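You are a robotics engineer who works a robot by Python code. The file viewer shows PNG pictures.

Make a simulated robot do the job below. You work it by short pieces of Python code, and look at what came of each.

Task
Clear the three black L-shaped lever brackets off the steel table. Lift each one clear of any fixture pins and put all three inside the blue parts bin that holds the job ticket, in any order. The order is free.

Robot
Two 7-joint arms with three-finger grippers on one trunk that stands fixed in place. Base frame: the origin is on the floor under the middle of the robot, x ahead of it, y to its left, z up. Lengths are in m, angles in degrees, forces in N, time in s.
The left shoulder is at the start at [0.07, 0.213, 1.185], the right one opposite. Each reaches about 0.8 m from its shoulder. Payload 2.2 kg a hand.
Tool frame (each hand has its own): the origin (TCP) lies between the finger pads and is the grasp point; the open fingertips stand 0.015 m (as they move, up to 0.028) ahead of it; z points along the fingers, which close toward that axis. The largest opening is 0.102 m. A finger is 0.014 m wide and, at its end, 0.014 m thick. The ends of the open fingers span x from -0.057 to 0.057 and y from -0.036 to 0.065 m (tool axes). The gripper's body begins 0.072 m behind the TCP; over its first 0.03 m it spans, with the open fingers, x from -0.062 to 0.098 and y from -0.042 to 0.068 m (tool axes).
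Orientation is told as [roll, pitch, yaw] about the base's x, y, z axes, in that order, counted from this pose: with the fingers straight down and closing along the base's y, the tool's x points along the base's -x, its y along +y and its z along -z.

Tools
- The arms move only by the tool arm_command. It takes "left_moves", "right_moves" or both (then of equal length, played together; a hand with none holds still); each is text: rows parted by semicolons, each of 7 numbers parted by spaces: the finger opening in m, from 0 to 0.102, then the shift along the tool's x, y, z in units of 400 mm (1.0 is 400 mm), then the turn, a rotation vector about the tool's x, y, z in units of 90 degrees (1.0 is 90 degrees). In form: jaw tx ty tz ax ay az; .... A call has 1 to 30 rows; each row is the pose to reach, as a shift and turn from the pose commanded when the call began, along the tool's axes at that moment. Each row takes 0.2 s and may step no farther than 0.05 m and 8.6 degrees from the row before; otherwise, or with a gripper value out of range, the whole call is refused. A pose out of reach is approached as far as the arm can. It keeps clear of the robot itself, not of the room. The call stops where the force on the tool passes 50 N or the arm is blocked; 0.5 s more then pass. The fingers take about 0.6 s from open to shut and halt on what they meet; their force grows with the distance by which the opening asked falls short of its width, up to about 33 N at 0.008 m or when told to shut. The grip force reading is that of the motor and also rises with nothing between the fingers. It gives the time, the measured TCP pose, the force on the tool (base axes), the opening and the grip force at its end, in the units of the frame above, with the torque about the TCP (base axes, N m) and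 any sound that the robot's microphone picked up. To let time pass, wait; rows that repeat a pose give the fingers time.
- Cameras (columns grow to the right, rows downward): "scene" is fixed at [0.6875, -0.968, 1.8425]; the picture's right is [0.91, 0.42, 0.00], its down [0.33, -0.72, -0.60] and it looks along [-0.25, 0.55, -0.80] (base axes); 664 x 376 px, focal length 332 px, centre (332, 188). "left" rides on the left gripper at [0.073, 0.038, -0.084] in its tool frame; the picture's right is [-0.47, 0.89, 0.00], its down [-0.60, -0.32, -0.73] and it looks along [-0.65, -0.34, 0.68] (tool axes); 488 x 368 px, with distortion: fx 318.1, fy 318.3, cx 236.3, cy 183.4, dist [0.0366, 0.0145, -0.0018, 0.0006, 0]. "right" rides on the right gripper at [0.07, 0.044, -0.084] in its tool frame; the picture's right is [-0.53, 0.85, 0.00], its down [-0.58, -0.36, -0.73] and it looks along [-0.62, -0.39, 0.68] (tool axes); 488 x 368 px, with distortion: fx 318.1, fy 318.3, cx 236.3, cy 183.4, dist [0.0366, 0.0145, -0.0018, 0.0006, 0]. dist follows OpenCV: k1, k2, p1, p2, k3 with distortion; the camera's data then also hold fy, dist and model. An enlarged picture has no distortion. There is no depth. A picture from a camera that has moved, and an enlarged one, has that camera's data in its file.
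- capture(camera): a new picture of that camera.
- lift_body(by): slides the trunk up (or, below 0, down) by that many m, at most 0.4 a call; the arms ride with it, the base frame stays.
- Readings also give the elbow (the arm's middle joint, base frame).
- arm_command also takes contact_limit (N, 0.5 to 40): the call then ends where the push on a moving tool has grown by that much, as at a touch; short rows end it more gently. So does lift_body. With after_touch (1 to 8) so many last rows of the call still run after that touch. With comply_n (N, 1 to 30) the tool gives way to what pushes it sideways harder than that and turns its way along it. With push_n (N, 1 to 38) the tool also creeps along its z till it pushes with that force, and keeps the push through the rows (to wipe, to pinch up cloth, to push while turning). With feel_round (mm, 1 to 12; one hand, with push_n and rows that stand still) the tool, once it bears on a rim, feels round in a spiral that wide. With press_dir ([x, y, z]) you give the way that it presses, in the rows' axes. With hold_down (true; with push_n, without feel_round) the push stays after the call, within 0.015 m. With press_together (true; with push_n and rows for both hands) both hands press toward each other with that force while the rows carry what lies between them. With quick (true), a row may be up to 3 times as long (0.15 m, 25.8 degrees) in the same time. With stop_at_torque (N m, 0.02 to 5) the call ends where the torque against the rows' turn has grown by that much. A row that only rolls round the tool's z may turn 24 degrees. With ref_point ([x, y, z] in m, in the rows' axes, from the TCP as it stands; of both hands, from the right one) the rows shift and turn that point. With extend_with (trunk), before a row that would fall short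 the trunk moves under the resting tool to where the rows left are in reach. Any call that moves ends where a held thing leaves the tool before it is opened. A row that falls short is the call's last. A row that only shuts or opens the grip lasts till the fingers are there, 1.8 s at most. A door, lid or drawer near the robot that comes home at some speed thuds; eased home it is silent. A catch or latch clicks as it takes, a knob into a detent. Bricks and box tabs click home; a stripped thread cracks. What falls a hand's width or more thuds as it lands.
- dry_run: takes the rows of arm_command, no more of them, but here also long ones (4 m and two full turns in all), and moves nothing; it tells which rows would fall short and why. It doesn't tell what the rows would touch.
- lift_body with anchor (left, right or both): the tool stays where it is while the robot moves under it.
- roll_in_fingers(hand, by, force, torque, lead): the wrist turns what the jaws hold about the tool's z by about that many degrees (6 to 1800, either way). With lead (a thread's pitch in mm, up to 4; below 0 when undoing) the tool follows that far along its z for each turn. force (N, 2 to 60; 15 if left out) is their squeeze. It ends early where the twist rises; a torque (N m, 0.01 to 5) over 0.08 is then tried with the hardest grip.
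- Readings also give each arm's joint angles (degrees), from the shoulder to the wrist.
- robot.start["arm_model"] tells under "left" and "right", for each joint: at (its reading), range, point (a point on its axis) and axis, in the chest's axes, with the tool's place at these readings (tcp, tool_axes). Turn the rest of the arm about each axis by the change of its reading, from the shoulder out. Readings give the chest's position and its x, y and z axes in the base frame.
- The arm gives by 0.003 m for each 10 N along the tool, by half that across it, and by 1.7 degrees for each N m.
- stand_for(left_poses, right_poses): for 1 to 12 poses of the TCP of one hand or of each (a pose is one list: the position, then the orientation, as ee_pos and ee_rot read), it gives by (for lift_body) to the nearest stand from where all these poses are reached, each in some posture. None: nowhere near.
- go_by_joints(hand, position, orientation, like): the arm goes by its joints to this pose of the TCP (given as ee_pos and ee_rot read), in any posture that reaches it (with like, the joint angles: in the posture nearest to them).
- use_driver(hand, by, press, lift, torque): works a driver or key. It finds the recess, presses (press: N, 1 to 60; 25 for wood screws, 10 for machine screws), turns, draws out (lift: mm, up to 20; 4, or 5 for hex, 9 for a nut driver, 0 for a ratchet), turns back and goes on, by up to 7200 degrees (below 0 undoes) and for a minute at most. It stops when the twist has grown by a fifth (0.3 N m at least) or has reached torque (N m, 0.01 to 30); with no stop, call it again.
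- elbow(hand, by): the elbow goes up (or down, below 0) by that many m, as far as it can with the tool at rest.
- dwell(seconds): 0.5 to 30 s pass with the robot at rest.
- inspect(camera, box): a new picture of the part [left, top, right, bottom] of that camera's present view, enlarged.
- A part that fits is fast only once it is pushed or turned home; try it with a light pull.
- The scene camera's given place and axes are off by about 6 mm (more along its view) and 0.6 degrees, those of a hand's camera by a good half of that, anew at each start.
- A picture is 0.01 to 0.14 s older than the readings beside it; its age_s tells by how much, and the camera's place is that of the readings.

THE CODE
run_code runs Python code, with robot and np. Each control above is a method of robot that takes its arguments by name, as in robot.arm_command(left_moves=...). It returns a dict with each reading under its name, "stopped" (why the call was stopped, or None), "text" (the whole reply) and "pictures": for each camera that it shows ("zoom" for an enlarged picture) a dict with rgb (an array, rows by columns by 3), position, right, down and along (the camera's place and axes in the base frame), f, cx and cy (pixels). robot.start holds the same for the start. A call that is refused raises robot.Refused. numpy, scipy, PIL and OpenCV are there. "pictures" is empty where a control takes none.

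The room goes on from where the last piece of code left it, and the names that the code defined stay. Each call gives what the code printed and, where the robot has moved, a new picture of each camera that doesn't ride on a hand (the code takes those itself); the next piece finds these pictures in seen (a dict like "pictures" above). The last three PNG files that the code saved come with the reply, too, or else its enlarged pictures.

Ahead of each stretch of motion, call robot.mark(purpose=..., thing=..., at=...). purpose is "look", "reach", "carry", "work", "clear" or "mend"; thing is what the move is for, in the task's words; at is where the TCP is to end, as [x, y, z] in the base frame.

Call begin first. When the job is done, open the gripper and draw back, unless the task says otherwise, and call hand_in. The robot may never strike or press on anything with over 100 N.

Request:
begin()

```text
The code runs in /workdir/runs/start0.
clock: 0.0
left_ee_pos: [0.4132, 0.0211, 1.2735]
left_ee_rot: [0.0, 0.0, -0.1]
left_contact_force: [0.1, 0.6, 0.2]
left_moment: [-0.01, -0.03, 0.01]
left_grip_width: 0.1001
left_grasp_force: 0.2
left_joint angles: [123.5, 12.1, -77.5, 74.8, 119.4, -115.2, 73.1]
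left_elbow: [0.317, 0.2466, 1.356]
right_ee_pos: [0.3419, -0.3957, 1.2492]
right_ee_rot: [0.0, -0.1, 0.0]
right_contact_force: [0.3, -0.8, -0.2]
right_moment: [0.0, -0.03, 0.01]
right_grip_width: 0.0994
right_grasp_force: 0.1
right_joint angles: [3.9, 125.6, 19.8, 96.2, 129.7, -105.9, 17.1]
right_elbow: [0.0856, -0.4526, 1.3684]
trunk travel left (down, up): [-0.722, 0.218]
chest position: [-0.0008, -0.0003, 1.1835]
chest axes: [[1.0, -0.0002, 0.0], [0.0002, 1.0, 0.0], [0.0, 0.0, 1.0]]
at 0 s; pictures: scene
```

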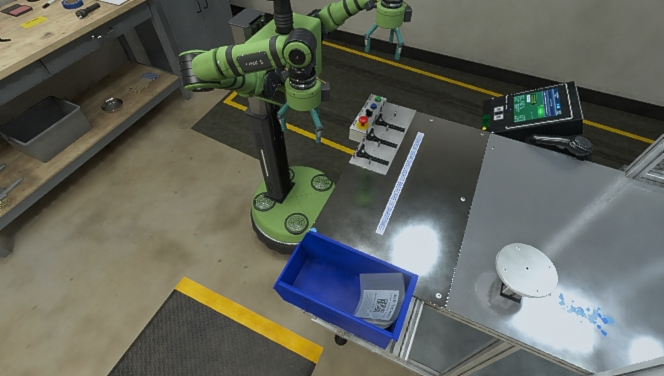

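```python
from PIL import Image
import cv2
print(robot.start.keys())
s=robot.start['pictures']['scene']
print({k:v for k,v in s.items() if k!='rgb'})
z=robot.inspect(camera='scene',box=[335,85,435,185])
z1=z['pictures']['zoom']
print({k:v for k,v in z1.items() if k!='rgb'}, z1['rgb'].shape)
Image.fromarray(z1['rgb']).save('z1.png')
z=robot.inspect(camera='scene',box=[265,215,435,360])
z2=z['pictures']['zoom']
Image.fromarray(z2['rgb']).save('z2.png')
print(robot.start['arm_model'])
```

```text
dict_keys(['stopped', 'text', 'clock', 'left_ee_pos', 'left_ee_rot', 'left_contact_force', 'left_moment', 'left_grip_width', 'left_grasp_force', 'left_joint angles', 'left_elbow', 'right_ee_pos', 'right_ee_rot', 'right_contact_force', 'right_moment', 'right_grip_width', 'right_grasp_force', 'right_joint angles', 'right_elbow', 'trunk travel left (down, up)', 'chest position', 'chest axes', 'pictures', 'arm_model'])
{'position': array([ 0.6875, -0.968 ,  1.8425]), 'right': array([0.9092, 0.4163, 0.    ]), 'down': array([ 0.3318, -0.7247, -0.6039]), 'along': array([-0.2514,  0.5491, -0.7971]), 'f': 331.7, 'cx': 332.0, 'cy': 188.0, 'age_s': 0.055}
{'position': array([ 0.6875, -0.968 ,  1.8425]), 'right': array([0.9092, 0.4163, 0.    ]), 'down': array([ 0.3318, -0.7247, -0.6039]), 'along': array([-0.2514,  0.5491, -0.7971]), 'f': 1247.3, 'cx': 132.7, 'cy': 387.3, 'age_s': 0.055} (376, 664, 3)
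{'left': {'at': [123.52, 12.12, -77.49, 74.79, 119.37, -115.17, 73.07], 'range': [[-66.0, 170.0], [-23.0, 147.0], [-147.0, 147.0], [2.0, 144.0], [-164.0, 164.0], [-115.0, 115.0], [-172.0, 172.0]], 'point': [[0.07, 0.1462, 0.0], [0.07, 0.2133, 0.0], [0.1438, 0.2323, 0.0489], [0.3173, 0.2491, 0.1713], [0.363, 0.185, 0.2219], [0.4128, 0.0211, 0.3024], [0.4128, 0.0211, 0.2474]], 'axis': [[0.0, -1.0, 0.0], [-0.5522, 0.0, 0.8337], [-0.8151, -0.2099, -0.5399], [0.577, -0.2118, -0.7888], [-0.2633, 0.866, -0.4251], [-0.9568, -0.2909, 0.0001], [0.0001, -0.0001, 1.0]], 'slides': [False, False, False, False, False, False, False], 'tcp': [0.4128, 0.0211, 0.0889], 'tool_axes': [[-1.0, 0.0003, 0.0001], [0.0003, 1.0, 0.0001], [-0.0001, 0.0001, -1.0]]}, 'right': {'at': [3.93, 125.58, 19.8, 96.18, 129.69, -105.94, 17.11], 'range': [[-66.0, 170.0], [-23.0, 147.0], [-147.0, 147.0], [2.0, 144.0], [-164.0, 164.0], [-115.0, 115.0], [-172.0, 172.0]], 'point': [[0.07, -0.1462, 0.0], [0.07, -0.2133, 0.0], [0.0664, -0.2869, 0.0525], [0.0844, -0.4529, 0.1848], [0.168, -0.4503, 0.2269], [0.3419, -0.3966, 0.279], [0.3419, -0.3966, 0.224]], 'axis': [[0.0, -1.0, 0.0], [-0.9977, 0.0, -0.0685], [-0.0399, -0.8133, 0.5805], [-0.3904, 0.5475, 0.7402], [0.9187, 0.2835, 0.2749], [0.295, -0.9555, -0.0005], [0.0001, 0.0005, -1.0]], 'slides': [False, False, False, False, False, False, False], 'tcp': [0.3419, -0.3965, 0.0655], 'tool_axes': [[-1.0, -0.0008, -0.0001], [-0.0008, 1.0, 0.0005], [0.0001, 0.0005, -1.0]]}}
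at 0 s; pictures: z1.png, z2.png
```

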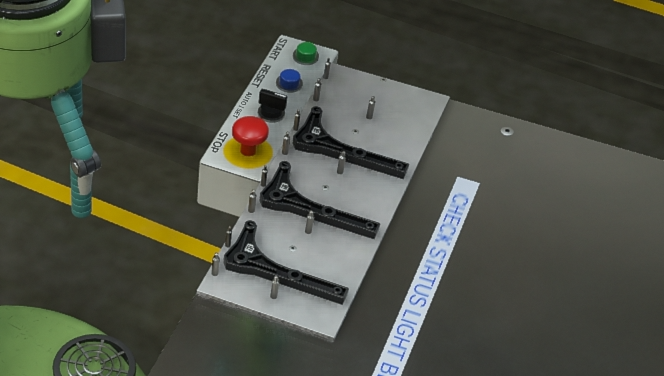

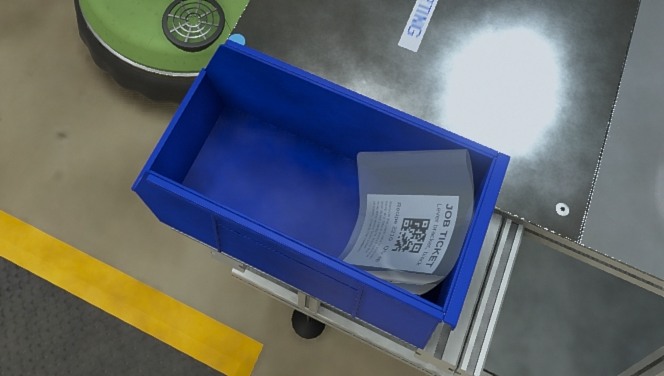

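```python
L0=robot.capture(camera='left')['pictures']['left']
R0=robot.capture(camera='right')['pictures']['right']
for p in (L0,R0): print({k:v for k,v in p.items() if k!='rgb'})
Image.fromarray(L0['rgb']).resize((976,736),Image.LANCZOS).save('L0.png')
Image.fromarray(R0['rgb']).resize((976,736),Image.LANCZOS).save('R0.png')
z3=robot.inspect(camera='scene',box=[360,115,480,245])['pictures']['zoom']
Image.fromarray(z3['rgb']).save('z3.png')
```

```text
{'position': array([0.341 , 0.0603, 1.3589]), 'right': array([0.4653, 0.8852, 0.0019]), 'down': array([ 0.6033, -0.3187,  0.7311]), 'along': array([ 0.6478, -0.339 , -0.6823]), 'f': 318.1, 'cx': 236.3, 'cy': 183.4, 'fy': 318.3, 'dist': array([ 0.0366,  0.0145, -0.0018,  0.0006,  0.    ]), 'model': 'radial', 'age_s': 0.024}
{'position': array([ 0.2711, -0.353 ,  1.3336]), 'right': array([ 5.327e-01,  8.463e-01, -1.000e-04]), 'down': array([ 0.5781, -0.3637,  0.7305]), 'along': array([ 0.6181, -0.3891, -0.683 ]), 'f': 318.1, 'cx': 236.3, 'cy': 183.4, 'fy': 318.3, 'dist': array([ 0.0366,  0.0145, -0.0018,  0.0006,  0.    ]), 'model': 'radial', 'age_s': 0.017}
at 0 s; pictures: L0.png, R0.png, z3.png
```

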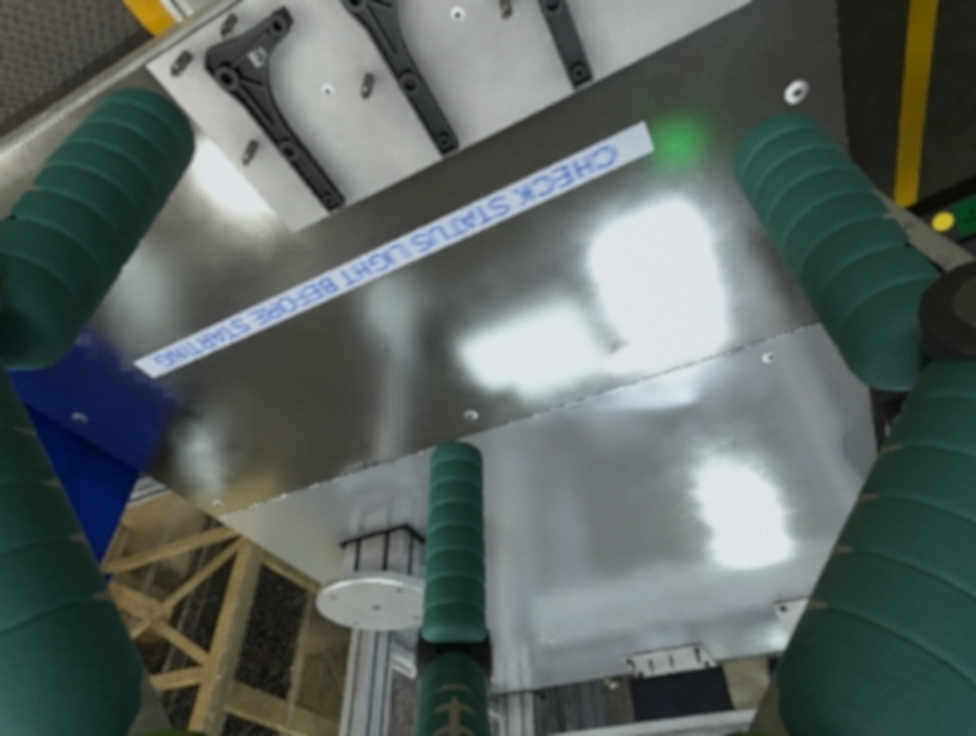

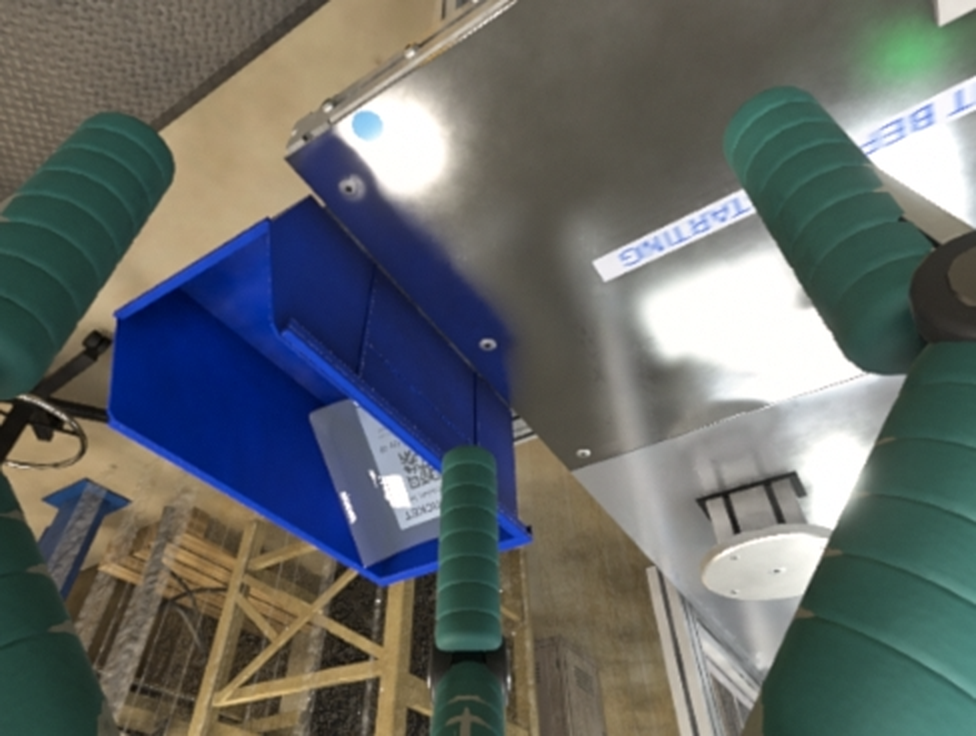

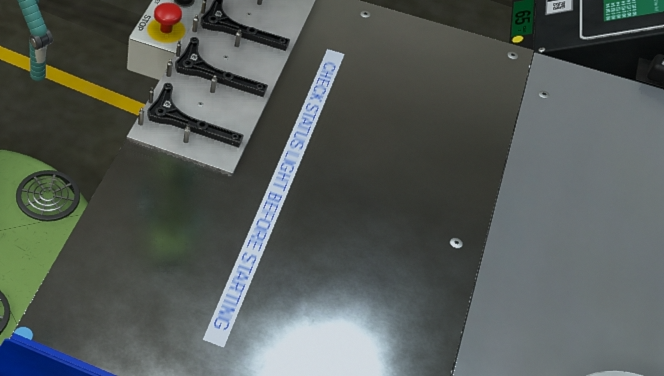

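```python
def ray(p,u,v):
    if 'dist' in p and p['dist'] is not None:
        K=np.array([[p['f'],0,p['cx']],[0,p.get('fy',p['f']),p['cy']],[0,0,1]])
        x,y=cv2.undistortPoints(np.array([[[u,v]]],float),K,np.array(p['dist']))[0,0]
    else:
        x,y=(u-p['cx'])/p['f'],(v-p['cy'])/p['f']
    d=np.array(p['along'])+x*np.array(p['right'])+y*np.array(p['down'])
    return np.array(p['position']),d/np.linalg.norm(d)
def tri(*obs):
    A=np.zeros((3,3));b=np.zeros(3);rs=[ray(*o) for o in obs]
    for o,d in rs:
        M=np.eye(3)-np.outer(d,d);A+=M;b+=M@o
    X=np.linalg.solve(A,b)
    return X,[float(np.linalg.norm(np.cross(X-o,d))) for o,d in rs]
def onz(p,u,v,z):
    o,d=ray(p,u,v);return o+d*(z-o[2])/d[2]
def proj(p,X):
    X=np.atleast_2d(X)-np.array(p['position'])
    c=np.stack([X@p['right'],X@p['down'],X@p['along']],1)
    if 'dist' in p and p['dist'] is not None:
        K=np.array([[p['f'],0,p['cx']],[0,p.get('fy',p['f']),p['cy']],[0,0,1]])
        return cv2.projectPoints(c,np.zeros(3),np.zeros(3),K,np.array(p['dist']))[0][:,0]
    return np.stack([c[:,0]/c[:,2]*p['f']+p['cx'],c[:,1]/c[:,2]*p['f']+p['cy']],1)
def save(p,name,k=2):
    im=Image.fromarray(p['rgb']);im.resize((im.width*k,im.height*k),Image.LANCZOS).save(name)
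def zoom(cam,box):
    return robot.inspect(camera=cam,box=box)['pictures']['zoom']
zl=zoom('left',[60,0,240,135]); save(zl,'zl.png')
print({k:v for k,v in zl.items() if k!='rgb'},zl['rgb'].shape)
zs=zoom('scene',[335,115,445,178]); save(zs,'zs.png')
print({k:v for k,v in zs.items() if k!='rgb'},zs['rgb'].shape)
np.set_printoptions(precision=4,suppress=True)
```

```text
{'position': array([0.341 , 0.0603, 1.3589]), 'right': array([0.4653, 0.8852, 0.0019]), 'down': array([ 0.6033, -0.3187,  0.7311]), 'along': array([ 0.6478, -0.339 , -0.6823]), 'f': 873.5, 'cx': 477.9, 'cy': 499.0, 'age_s': 0.024} (372, 488, 3)
{'position': array([ 0.6875, -0.968 ,  1.8425]), 'right': array([0.9092, 0.4163, 0.    ]), 'down': array([ 0.3318, -0.7247, -0.6039]), 'along': array([-0.2514,  0.5491, -0.7971]), 'f': 1979.9, 'cx': -14.2, 'cy': 435.7, 'age_s': 0.055} (376, 664, 3)
at 0 s; pictures: zl.png, zs.png
```

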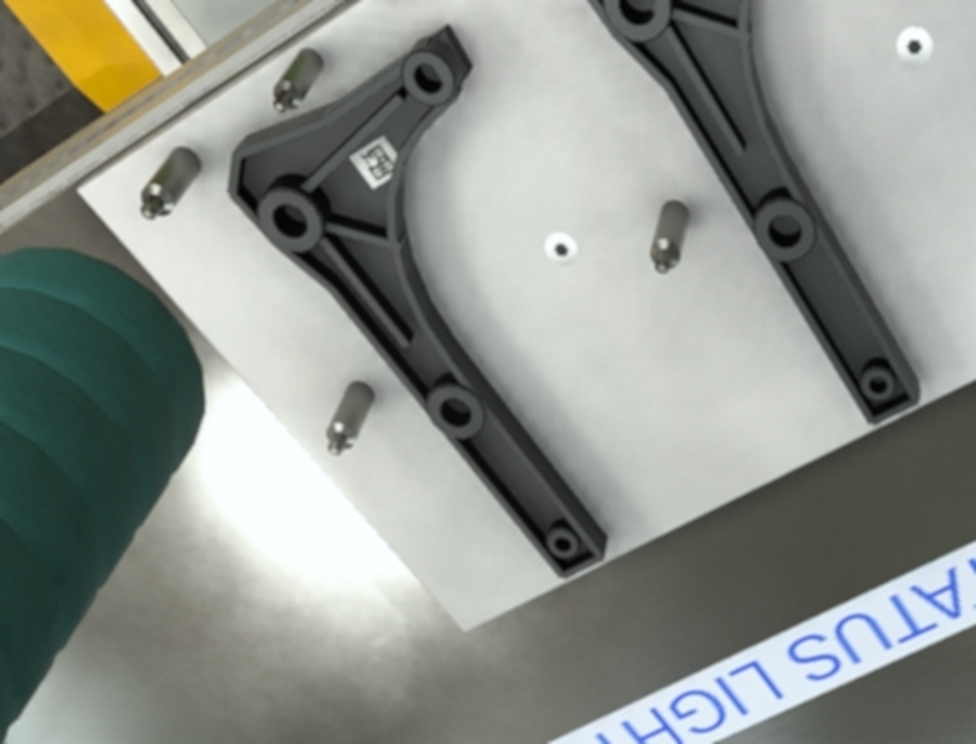

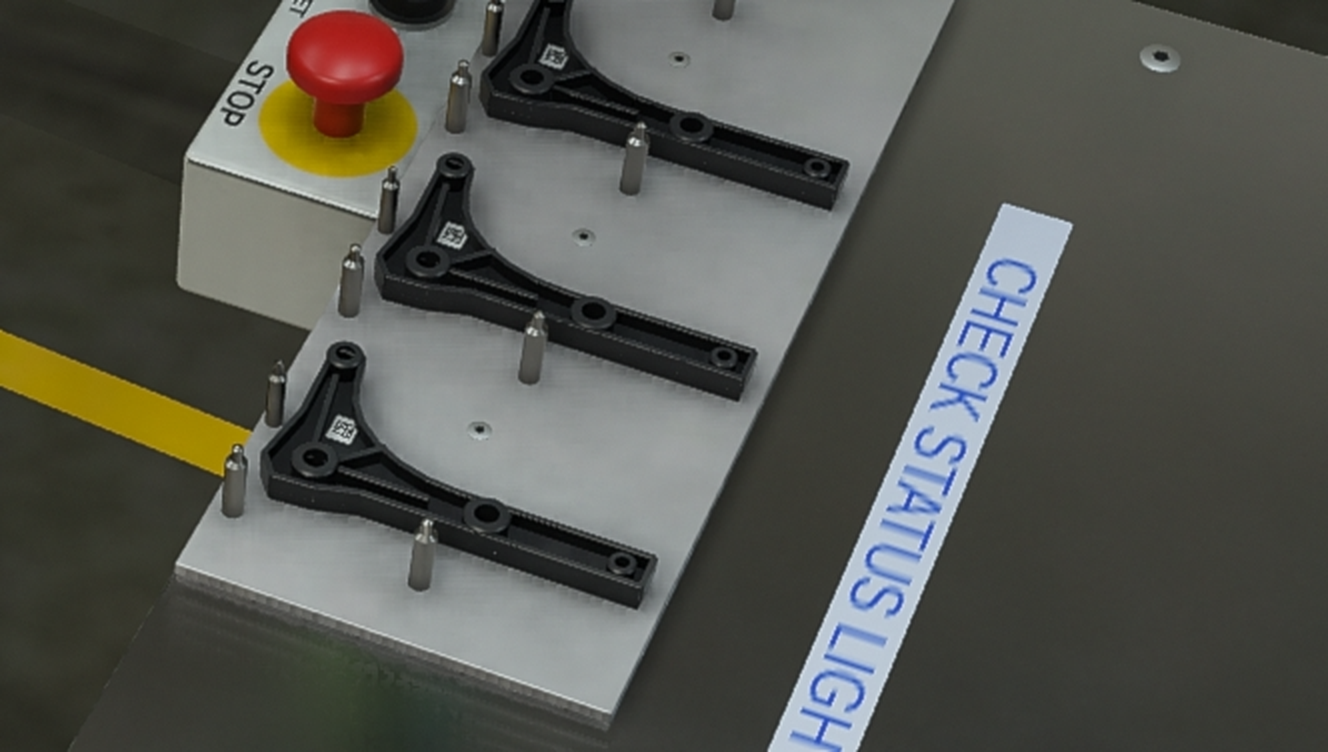

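```python
def h(u,v,k=2): return ((u+0.5)/k-0.5,(v+0.5)/k-0.5)
pairs={'A corner':((290,217),(314,459)),'A short':((428,76),(345,354)),'A mid':((455,410),(486,514)),'A end':((562,543),(622,562)),
'B mid':((784,228),(593,311)),'B end':((878,383),(724,356)),'B corner':((637,8),(427,260)),
'screw1':((561,248),(480,430)),'screw2':((914,46),(583,237)),'plate c1':((79,188),(176,565)),'plate c2':((465,631),(611,714)),
'pinA3 tip':((335,449),(427,522)),'pinB3 tip':((661,268),(539,314)),'pinA1 tip':((148,213),(237,447)),'pinA2 tip':((282,105),(278,364))}
for k,(a,b) in pairs.items():
    X,e=tri((zl,*h(*a)),(zs,*h(*b)));print(k,X,np.round(e,4))
zr=zoom('right',[40,80,290,300]); save(zr,'zr.png')
save(z2,'z2.png')
zs2=zoom('scene',[335,85,445,148]); save(zs2,'zs2.png')
```

```text
A corner [ 0.4284 -0.1589  0.9416] [0.0048 0.0048]
A short [ 0.4197 -0.1104  0.939 ] [0.0049 0.0049]
A mid [ 0.4852 -0.1574  0.9401] [0.0041 0.0041]
A end [ 0.5299 -0.1578  0.939 ] [0.0036 0.0036]
B mid [ 0.4858 -0.0582  0.9373] [0.004 0.004]
B end [ 0.5308 -0.0585  0.9359] [0.0034 0.0034]
B corner [ 0.4294 -0.0606  0.9398] [0.0043 0.0043]
screw1 [ 0.468  -0.1127  0.927 ] [0.0044 0.0044]
screw2 [ 0.4686 -0.0134  0.924 ] [0.004 0.004]
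plate c1 [ 0.4022 -0.2057  0.9285] [0.0049 0.0049]
plate c2 [ 0.5451 -0.2069  0.9283] [0.0034 0.0034]
pinA3 tip [ 0.4738 -0.1824  0.9566] [0.0041 0.0041]
pinB3 tip [ 0.4745 -0.0838  0.9546] [0.004 0.004]
pinA1 tip [ 0.4095 -0.1782  0.9576] [0.0048 0.0048]
pinA2 tip [ 0.4067 -0.1367  0.9537] [0.0047 0.0047]
at 0 s; pictures: zr.png, z2.png, zs2.png
```

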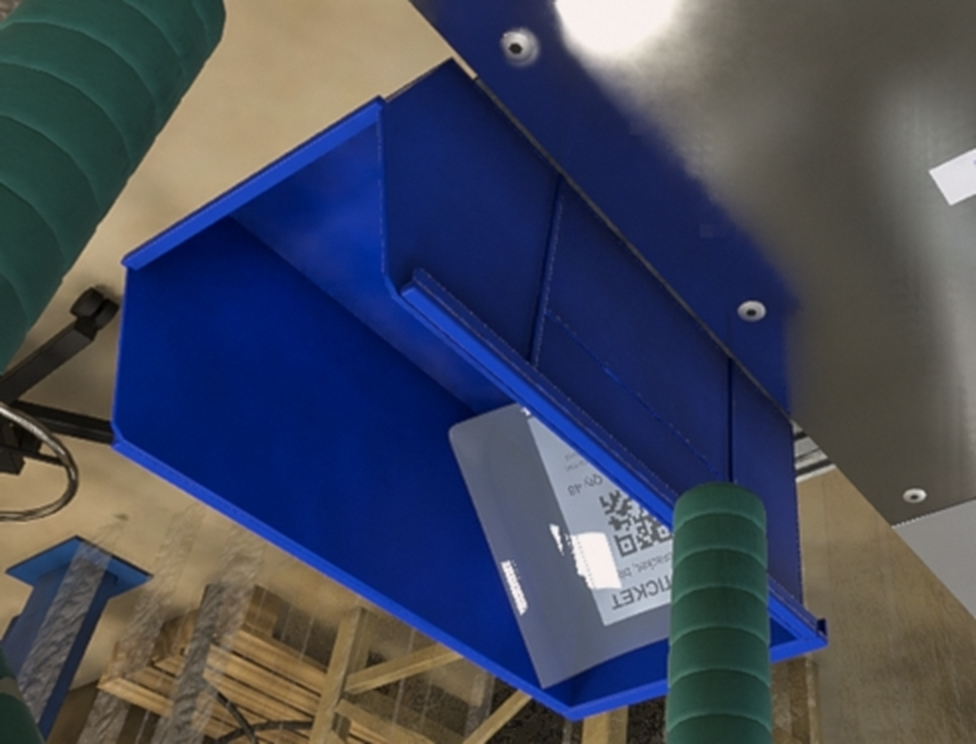

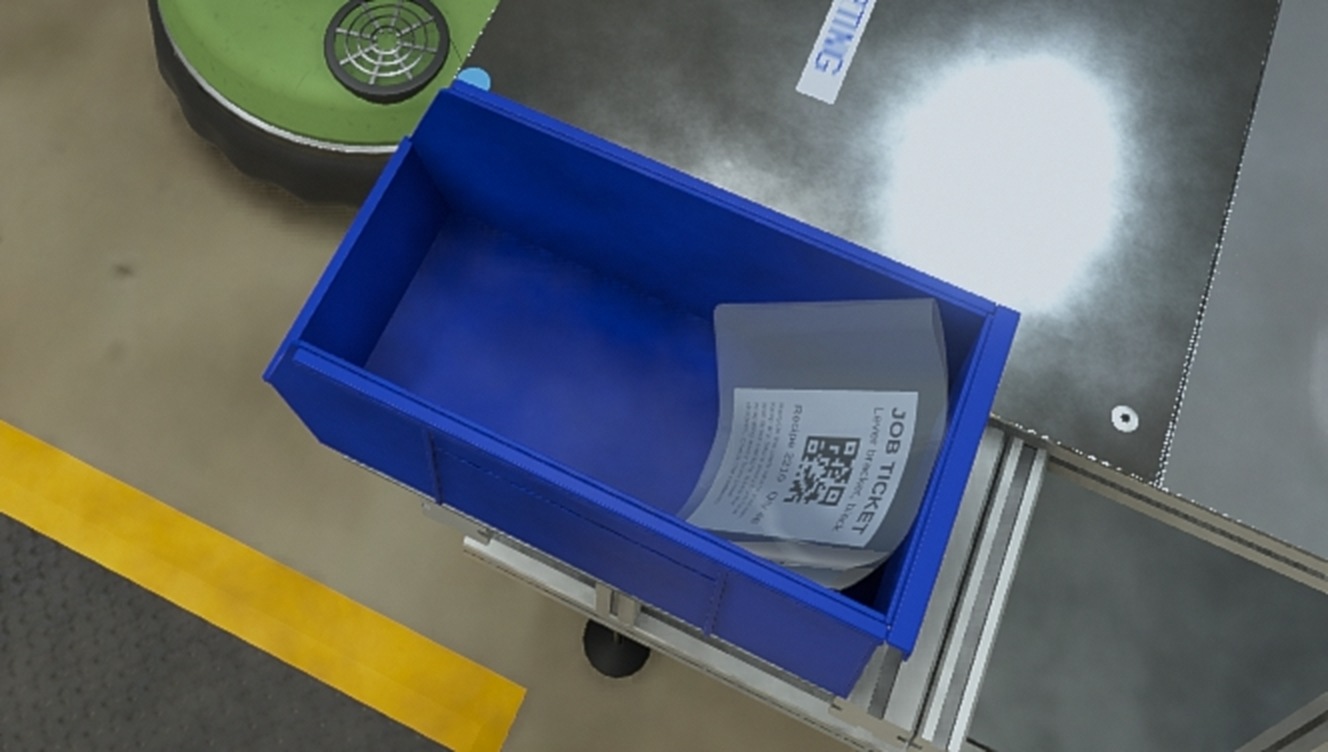

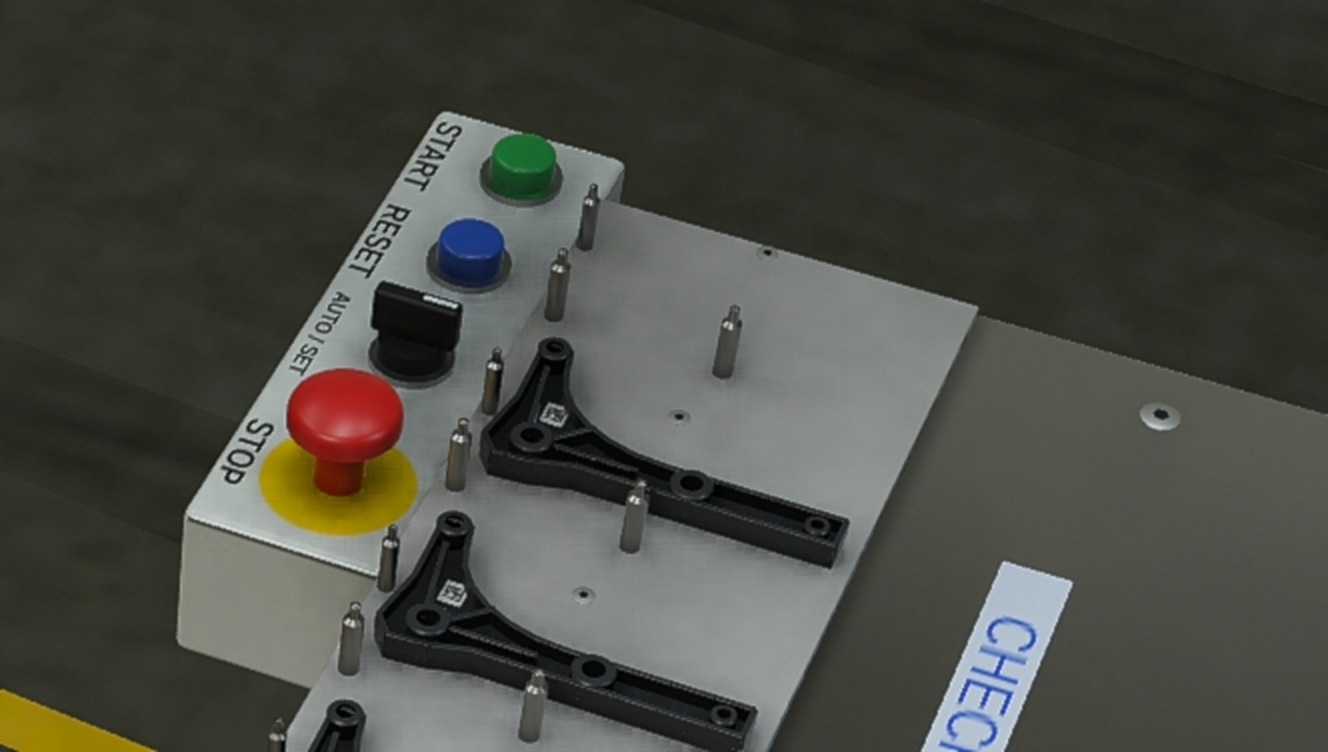

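```python
zl2=zoom('left',[220,0,430,190]); save(zl2,'zl2.png')
zl3=zoom('left',[20,130,260,300]); save(zl3,'zl3.png')
zr2=zoom('right',[140,40,400,250]); save(zr2,'zr2.png')
```

```text
at 0 s; pictures: zl2.png, zl3.png, zr2.png
```

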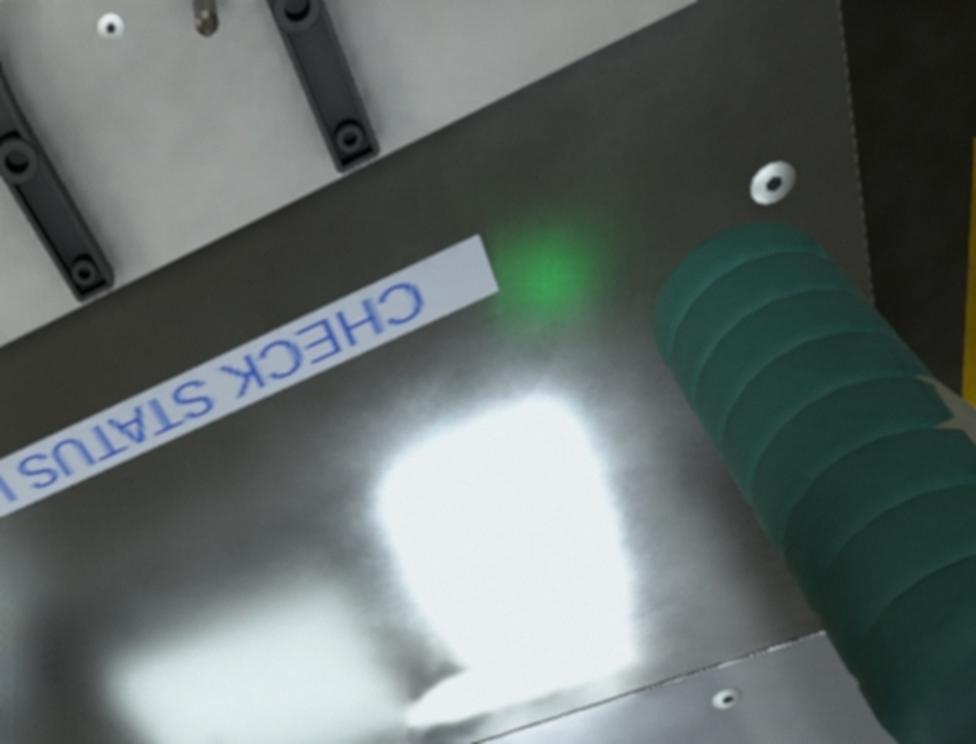

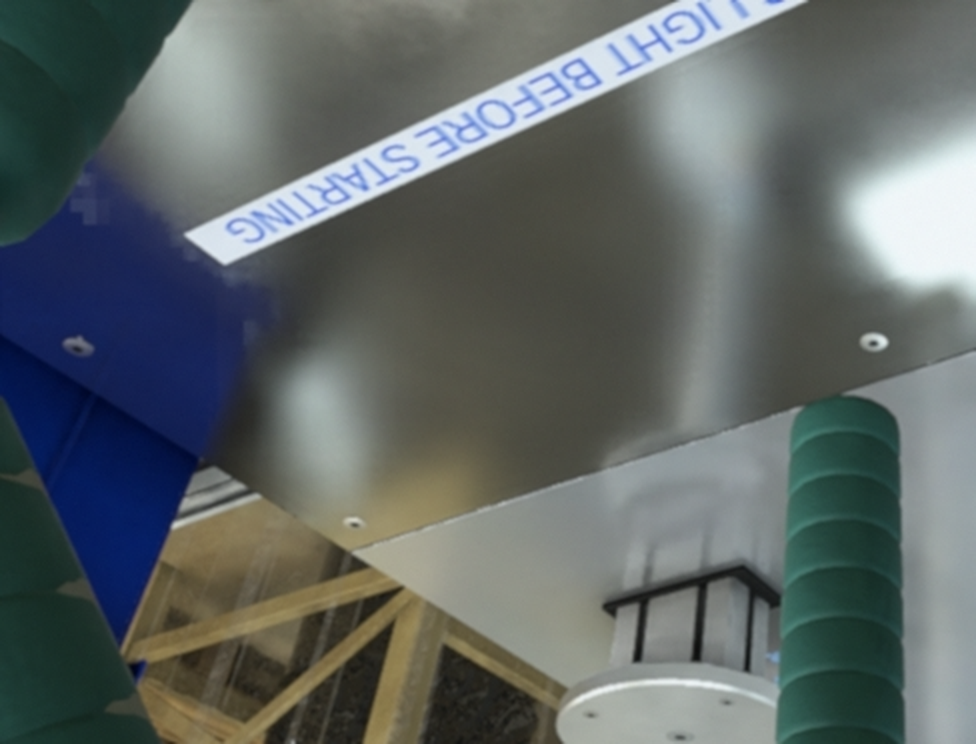

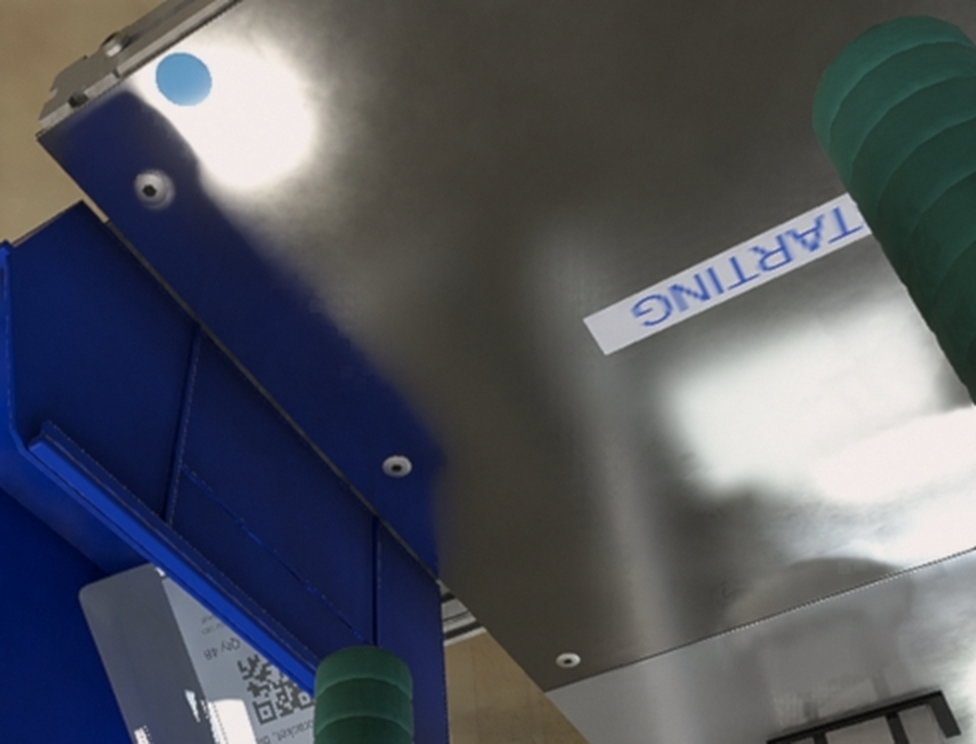

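```python
zs3=zoom('scene',[380,105,530,210]); save(zs3,'zs3.png')
zs4=zoom('scene',[295,190,495,310]); save(zs4,'zs4.png')
zr3=zoom('right',[388,0,488,75]); save(zr3,'zr3.png')
```

```text
at 0 s; pictures: zs3.png, zs4.png, zr3.png
```

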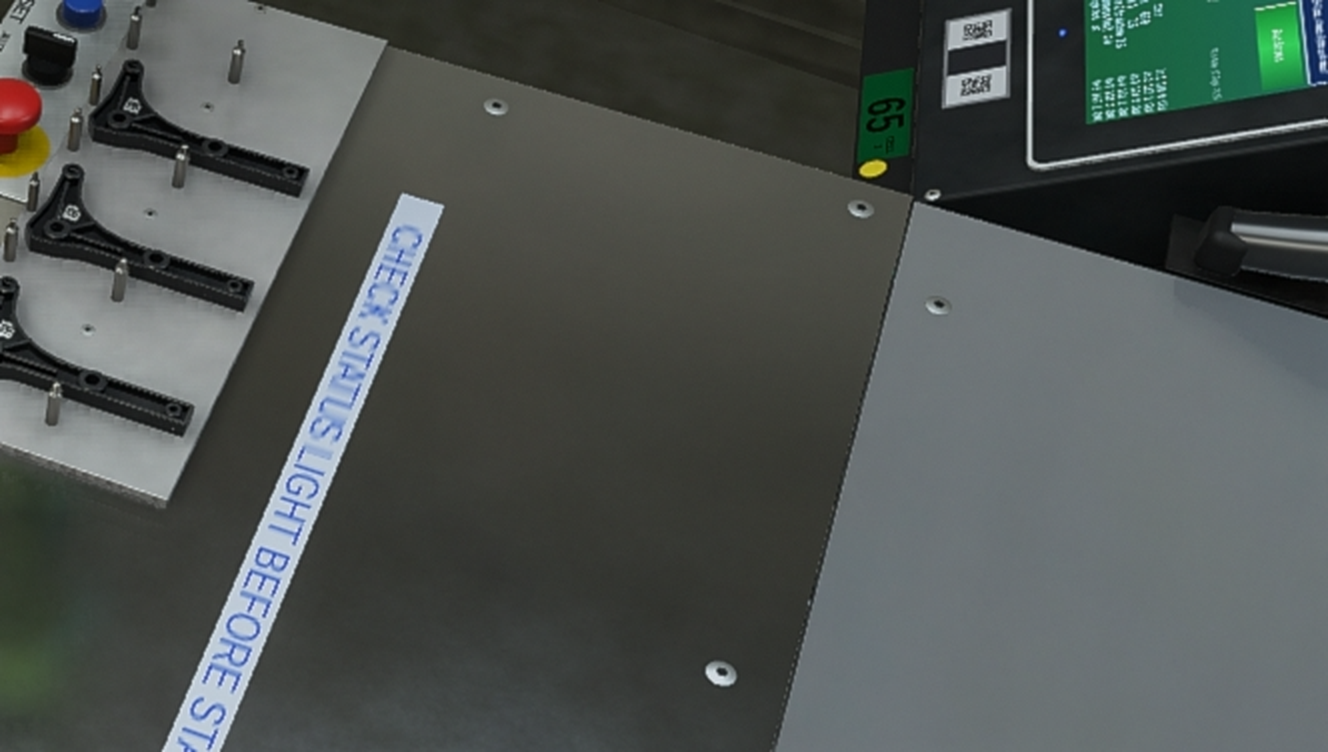

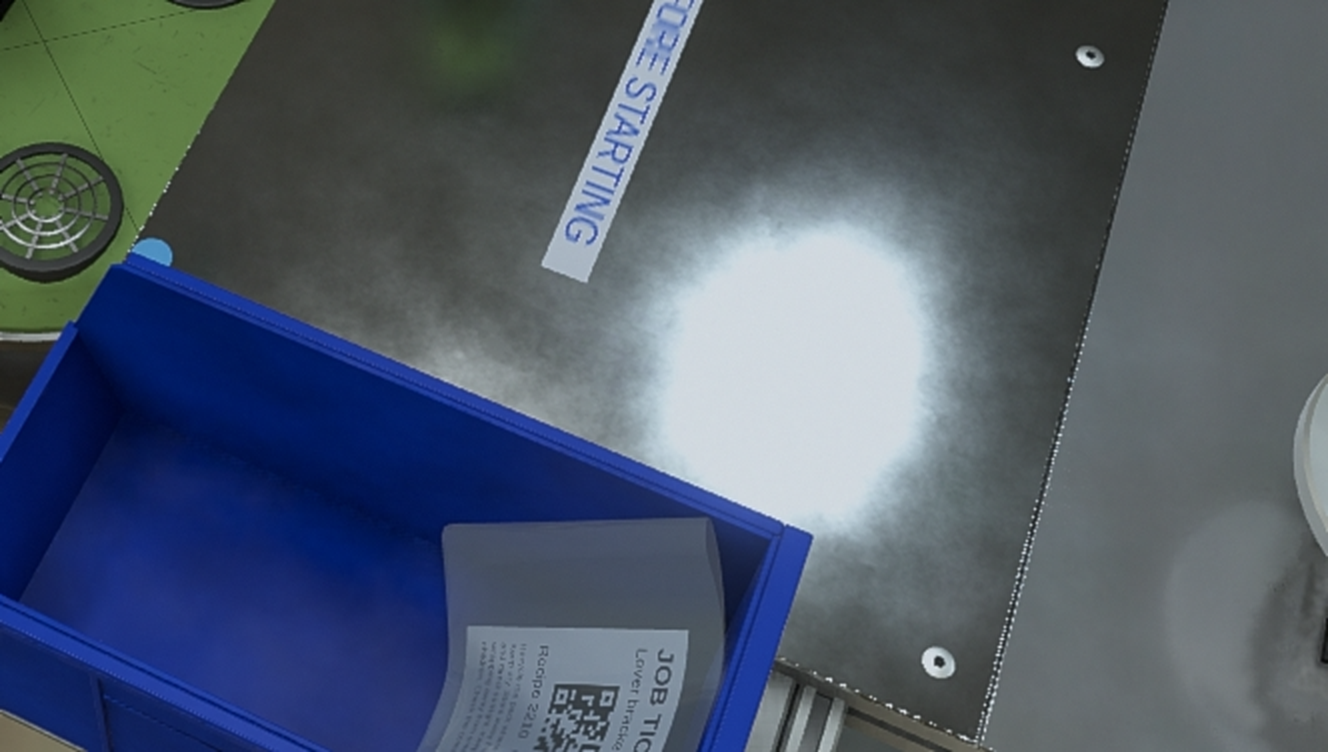

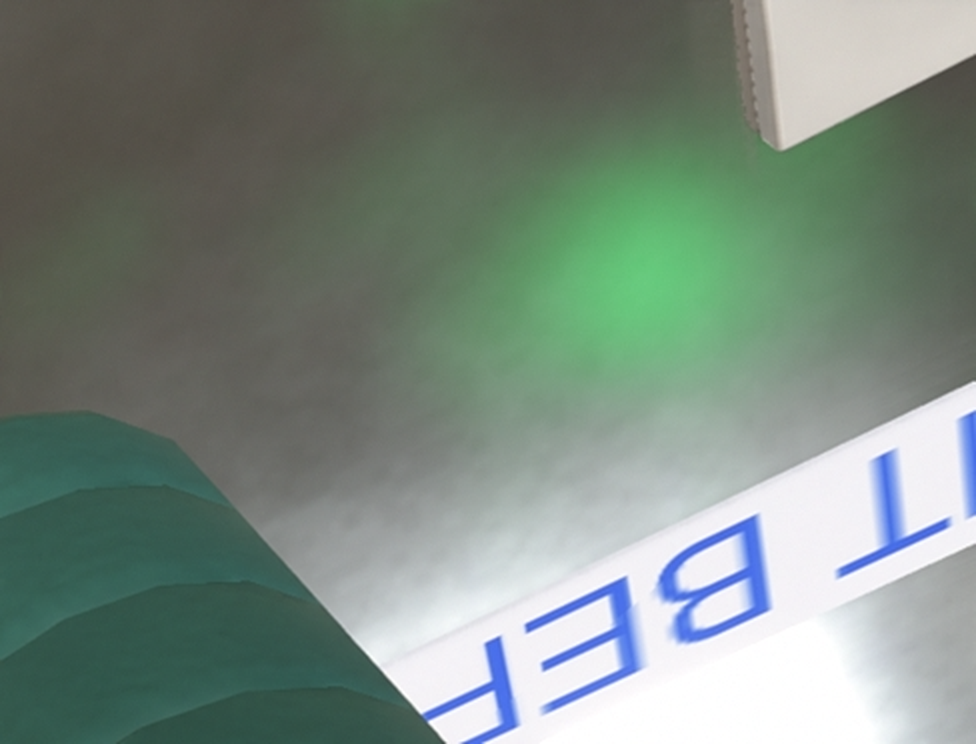

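```python
from scipy.optimize import least_squares
from scipy.spatial.transform import Rotation as Ro
obs={}
def add(name,cam,p,u,v,k=2,s=1.0): obs.setdefault(name,[]).append((cam,p,h(u,v,k),s))
for k,(a,b) in pairs.items():
    add(k,'left',zl,*a,s=2 if 'pin' in k else 1);add(k,'scene',zs,*b,s=2 if 'pin' in k else 1)
add('plate c2','right',zr3,781,150)
add('C mid','left',zl2,297,7);add('C mid','scene',zs,691,126)
add('C end','left',zl2,349,138);add('C end','scene',zs,817,167)
add('lab1','left',zl2,478,235);add('lab1','scene',zs,1003,203)
add('lab2','left',zl2,499,290);add('lab2','scene',zs,1073,223)
add('lab3','left',zl3,184,235);add('lab3','scene',zs4,541,265);add('lab3','right',zr2,583,320)
add('lab4','left',zl3,225,265);add('lab4','scene',zs4,587,282);add('lab4','right',zr2,606,355)
add('t1','left',zl2,774,184);add('t1','scene',zs,1161,55)
add('t2','left',zl2,727,700);add('t2','scene',zs3,938,304)
add('t3','left',zl3,874,343);add('t3','scene',zs3,721,671)
add('t4','left',zl3,354,524);add('t4','scene',zs4,939,662);add('t4','right',zr2,568,661)
add('t5','left',zl3,76,348);add('t5','right',zr2,396,467)
add('dot','right',zr2,184,79);add('dot','scene',zs4,152,256,s=2)
add('bin lip near','right',zr,381,98,s=3);add('bin lip near','scene',z2,408,138,s=3)
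add('bin lip far','right',zr,122,262,s=3);add('bin lip far','scene',z2,264,378,s=3)
add('bin back near','right',zr,827,645,s=3);add('bin back near','scene',z2,1019,313,s=3)
add('bin back far','right',zr,571,720,s=3);add('bin back far','scene',z2,908,652,s=3)
add('bin top near','right',zr,386,276,s=3);add('bin top near','scene',z2,440,91,s=3)
add('bin top far','right',zr,114,446,s=4);add('bin top far','scene',z2,295,358,s=4)
add('sleeve c','right',zr,543,686,s=5);add('sleeve c','scene',z2,840,588,s=50)
del obs['sleeve c']
cams=['scene','left','right']
def corr(p,e):
    q=dict(p);B=np.stack([p['right'],p['down'],p['along']],1)
    B2=B@Ro.from_rotvec(e[3:]).as_matrix()
    q['position']=np.array(p['position'])+B@e[:3];q['right'],q['down'],q['along']=B2.T
    return q
levels=[['lab1','lab2','lab3','lab4','dot'],['t1','t3','t4','t5'],['screw1','screw2','plate c1','plate c2'],['A mid','B mid','C mid'],['A end','B end','C end']]
def BA():
    names=list(obs)
    X0=np.array([tri(*[(p,*uv) for c,p,uv,s in obs[n]])[0] for n in names])
    def res(x):
        E=dict(zip(cams,x[:18].reshape(3,6)));X=dict(zip(names,x[18:].reshape(-1,3)));r=[]
        for n in names:
            for c,p,uv,s in obs[n]:
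                r+=list((proj(corr(p,E[c]),X[n])[0]-uv)/(0.6*s))
        for c in cams:
            k=1 if c=='scene' else .55
            r+=list(E[c]/(k*np.array([.0035,.0035,.006,.006,.006,.006])))
        for g in levels:
            zz=np.array([X[n][2] for n in g]);r+=list((zz-zz.mean())/.0004)
        return np.array(r)
    o=least_squares(res,np.r_[np.zeros(18),X0.ravel()],x_scale=.001)
    cov=np.linalg.inv(o.jac.T@o.jac);sd=np.sqrt(np.diag(cov))[18:].reshape(-1,3)
    print('cost',o.cost,len(o.fun)-len(o.x))
    return dict(zip(cams,o.x[:18].reshape(3,6))),dict(zip(names,o.x[18:].reshape(-1,3))),dict(zip(names,sd))
E,P,SD=BA()
for c in cams: print(c,E[c][:3],np.degrees(E[c][3:]))
for n in P: print(n,P[n],SD[n])
```

```text
cost 12.476447682103503 60
scene [-0.0054  0.0013 -0.0034] [ 0.4866 -0.1932 -0.4145]
left [-0.0006 -0.0002 -0.0003] [0.1988 0.0487 0.0522]
right [0.0023 0.0005 0.0013] [-0.0264  0.1307  0.0672]
A corner [ 0.4205 -0.1552  0.9492] [0.0019 0.0016 0.0026]
A short [ 0.4118 -0.1073  0.9479] [0.0019 0.0016 0.0026]
A mid [ 0.4767 -0.1533  0.948 ] [0.0019 0.0016 0.0026]
A end [ 0.5209 -0.1534  0.9468] [0.002  0.0016 0.0026]
B mid [ 0.4766 -0.0556  0.948 ] [0.002  0.0017 0.0026]
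B end [ 0.5209 -0.0556  0.9466] [0.002  0.0017 0.0026]
B corner [ 0.4213 -0.0582  0.9502] [0.0019 0.0017 0.0026]
screw1 [ 0.4594 -0.1093  0.9359] [0.0019 0.0016 0.0026]
screw2 [ 0.4595 -0.0119  0.9359] [0.002  0.0018 0.0026]
plate c1 [ 0.3948 -0.202   0.9353] [0.0019 0.0016 0.0026]
plate c2 [ 0.5363 -0.202   0.9354] [0.002  0.0016 0.0026]
pinA3 tip [ 0.4656 -0.1781  0.9637] [0.0019 0.0017 0.0026]
pinB3 tip [ 0.4657 -0.0807  0.9644] [0.002  0.0017 0.0026]
pinA1 tip [ 0.402  -0.1745  0.9645] [0.0019 0.0017 0.0026]
pinA2 tip [ 0.3992 -0.1334  0.9616] [0.0019 0.0017 0.0026]
C mid [0.477  0.0417 0.9479] [0.002  0.0019 0.0026]
C end [0.5208 0.0417 0.9466] [0.0021 0.002  0.0026]
lab1 [0.58   0.0689 0.9312] [0.0022 0.0021 0.0027]
lab2 [0.6038 0.0696 0.9311] [0.0023 0.0021 0.0027]
lab3 [ 0.5855 -0.4364  0.9315] [0.0022 0.0019 0.0026]
lab4 [ 0.6096 -0.4358  0.9315] [0.0022 0.0019 0.0026]
t1 [0.6089 0.1634 0.932 ] [0.0024 0.0024 0.0027]
t2 [0.8647 0.1071 0.9317] [0.0031 0.0025 0.0028]
t3 [ 0.8088 -0.1875  0.932 ] [0.0028 0.0019 0.0027]
t4 [ 0.816 -0.551  0.932] [0.0029 0.0024 0.0028]
t5 [ 0.6192 -0.5531  0.9321] [0.0024 0.0024 0.0028]
dot [ 0.4055 -0.5148  0.9313] [0.0019 0.0021 0.0027]
bin lip near [ 0.4036 -0.5876  0.9816] [0.0023 0.0027 0.0032]
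bin lip far [ 0.4033 -0.7416  0.9839] [0.0024 0.0033 0.0031]
bin back near [ 0.739  -0.5817  1.0606] [0.003  0.0027 0.003 ]
bin back far [ 0.7384 -0.7491  1.0611] [0.003  0.0032 0.0031]
bin top near [ 0.4297 -0.5893  1.0559] [0.0022 0.0027 0.0028]
bin top far [ 0.4365 -0.7476  1.0602] [0.0026 0.0035 0.0031]
at 0 s; pictures: none, as the robot has not moved
```

```python
def C(p,c): return corr(p,E[c])
def topdown(p,z,x0,x1,y0,y1,res=0.0002,grid=0.01):
    xs=np.arange(x0,x1,res);ys=np.arange(y1,y0,-res)
    XX,YY=np.meshgrid(xs,ys)
    uv=proj(p,np.stack([XX.ravel(),YY.ravel(),np.full(XX.size,z)],1)).reshape(*XX.shape,2).astype(np.float32)
    im=cv2.remap(np.ascontiguousarray(p['rgb']),uv[...,0],uv[...,1],cv2.INTER_CUBIC)
    im=(255*(im/255.)**0.7).astype(np.uint8)
    ov=im.copy()
    for x in np.arange(np.ceil(x0/grid)*grid,x1,grid):
        c=int(round((x-x0)/res));cv2.line(ov,(c,0),(c,im.shape[0]),(255,255,0),1)
    for y in np.arange(np.ceil(y0/grid)*grid,y1,grid):
        r=int(round((y1-y)/res));cv2.line(ov,(0,r),(im.shape[1],r),(255,255,0),1)
    im=cv2.addWeighted(im,.75,ov,.25,0)
    for x in np.arange(np.ceil(x0/grid)*grid,x1,grid):
        cv2.putText(im,'%d'%round(x*1000),(int((x-x0)/res)+1,12),0,.4,(255,60,60),1)
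    for y in np.arange(np.ceil(y0/grid)*grid,y1,grid):
        cv2.putText(im,'%d'%round(y*1000),(1,int((y1-y)/res)-2),0,.4,(255,60,60),1)
    return im
Image.fromarray(topdown(C(zl,'left'),0.947,0.385,0.56,-0.22,-0.04)).save('tdl.png')
Image.fromarray(topdown(C(zs2,'scene'),0.947,0.33,0.56,-0.08,0.14,res=0.00025)).save('tds.png')
o,d=ray(C(z2,'scene'),*h(447,210))
for y in (-0.587,-0.592,-0.597): print('floor corner',o+d*(y-o[1])/d[1])
print(tri((C(z2,'scene'),*h(447,210)),(C(zr,'right'),*h(453,58))))
o,d=ray(C(z2,'scene'),*h(322,443))
for y in (-0.74,-0.745): print('outer floor corner',o+d*(y-o[1])/d[1])
o,d=ray(C(z2,'scene'),*h(848,697))
for y in (-0.74,-0.745): print('outer floor back corner',o+d*(y-o[1])/d[1])
for uv in ((232,217),(478,411)):
    o,d=ray(C(zr,'right'),*h(*uv))
    for y in (-0.738,-0.742): print('inner far floor edge',o+d*(y-o[1])/d[1])
print('sleeve', onz(C(z2,'scene'),*h(716,306),0.915),onz(C(z2,'scene'),*h(680,515),0.915))
zb=zoom('scene',[345,260,425,335]); save(zb,'zb.png')
```

```text
floor corner [ 0.4238 -0.587   0.9079]
floor corner [ 0.4272 -0.592   0.92  ]
floor corner [ 0.4306 -0.597   0.9321]
(array([ 0.4278, -0.5901,  0.9174]), [0.0016017248146278566, 0.0016017248146279002])
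outer floor corner [ 0.4276 -0.74    0.9123]
outer floor corner [ 0.4331 -0.745   0.9323]
outer floor back corner [ 0.7282 -0.74    0.9163]
outer floor back corner [ 0.7272 -0.745   0.9362]
inner far floor edge [ 0.4356 -0.738   0.9233]
inner far floor edge [ 0.4372 -0.742   0.919 ]
inner far floor edge [ 0.6135 -0.738   0.9211]
inner far floor edge [ 0.6171 -0.742   0.9169]
sleeve [ 0.5919 -0.5779  0.915 ] [ 0.6185 -0.6937  0.915 ]
at 0 s; pictures: tdl.png, tds.png, zb.png
```

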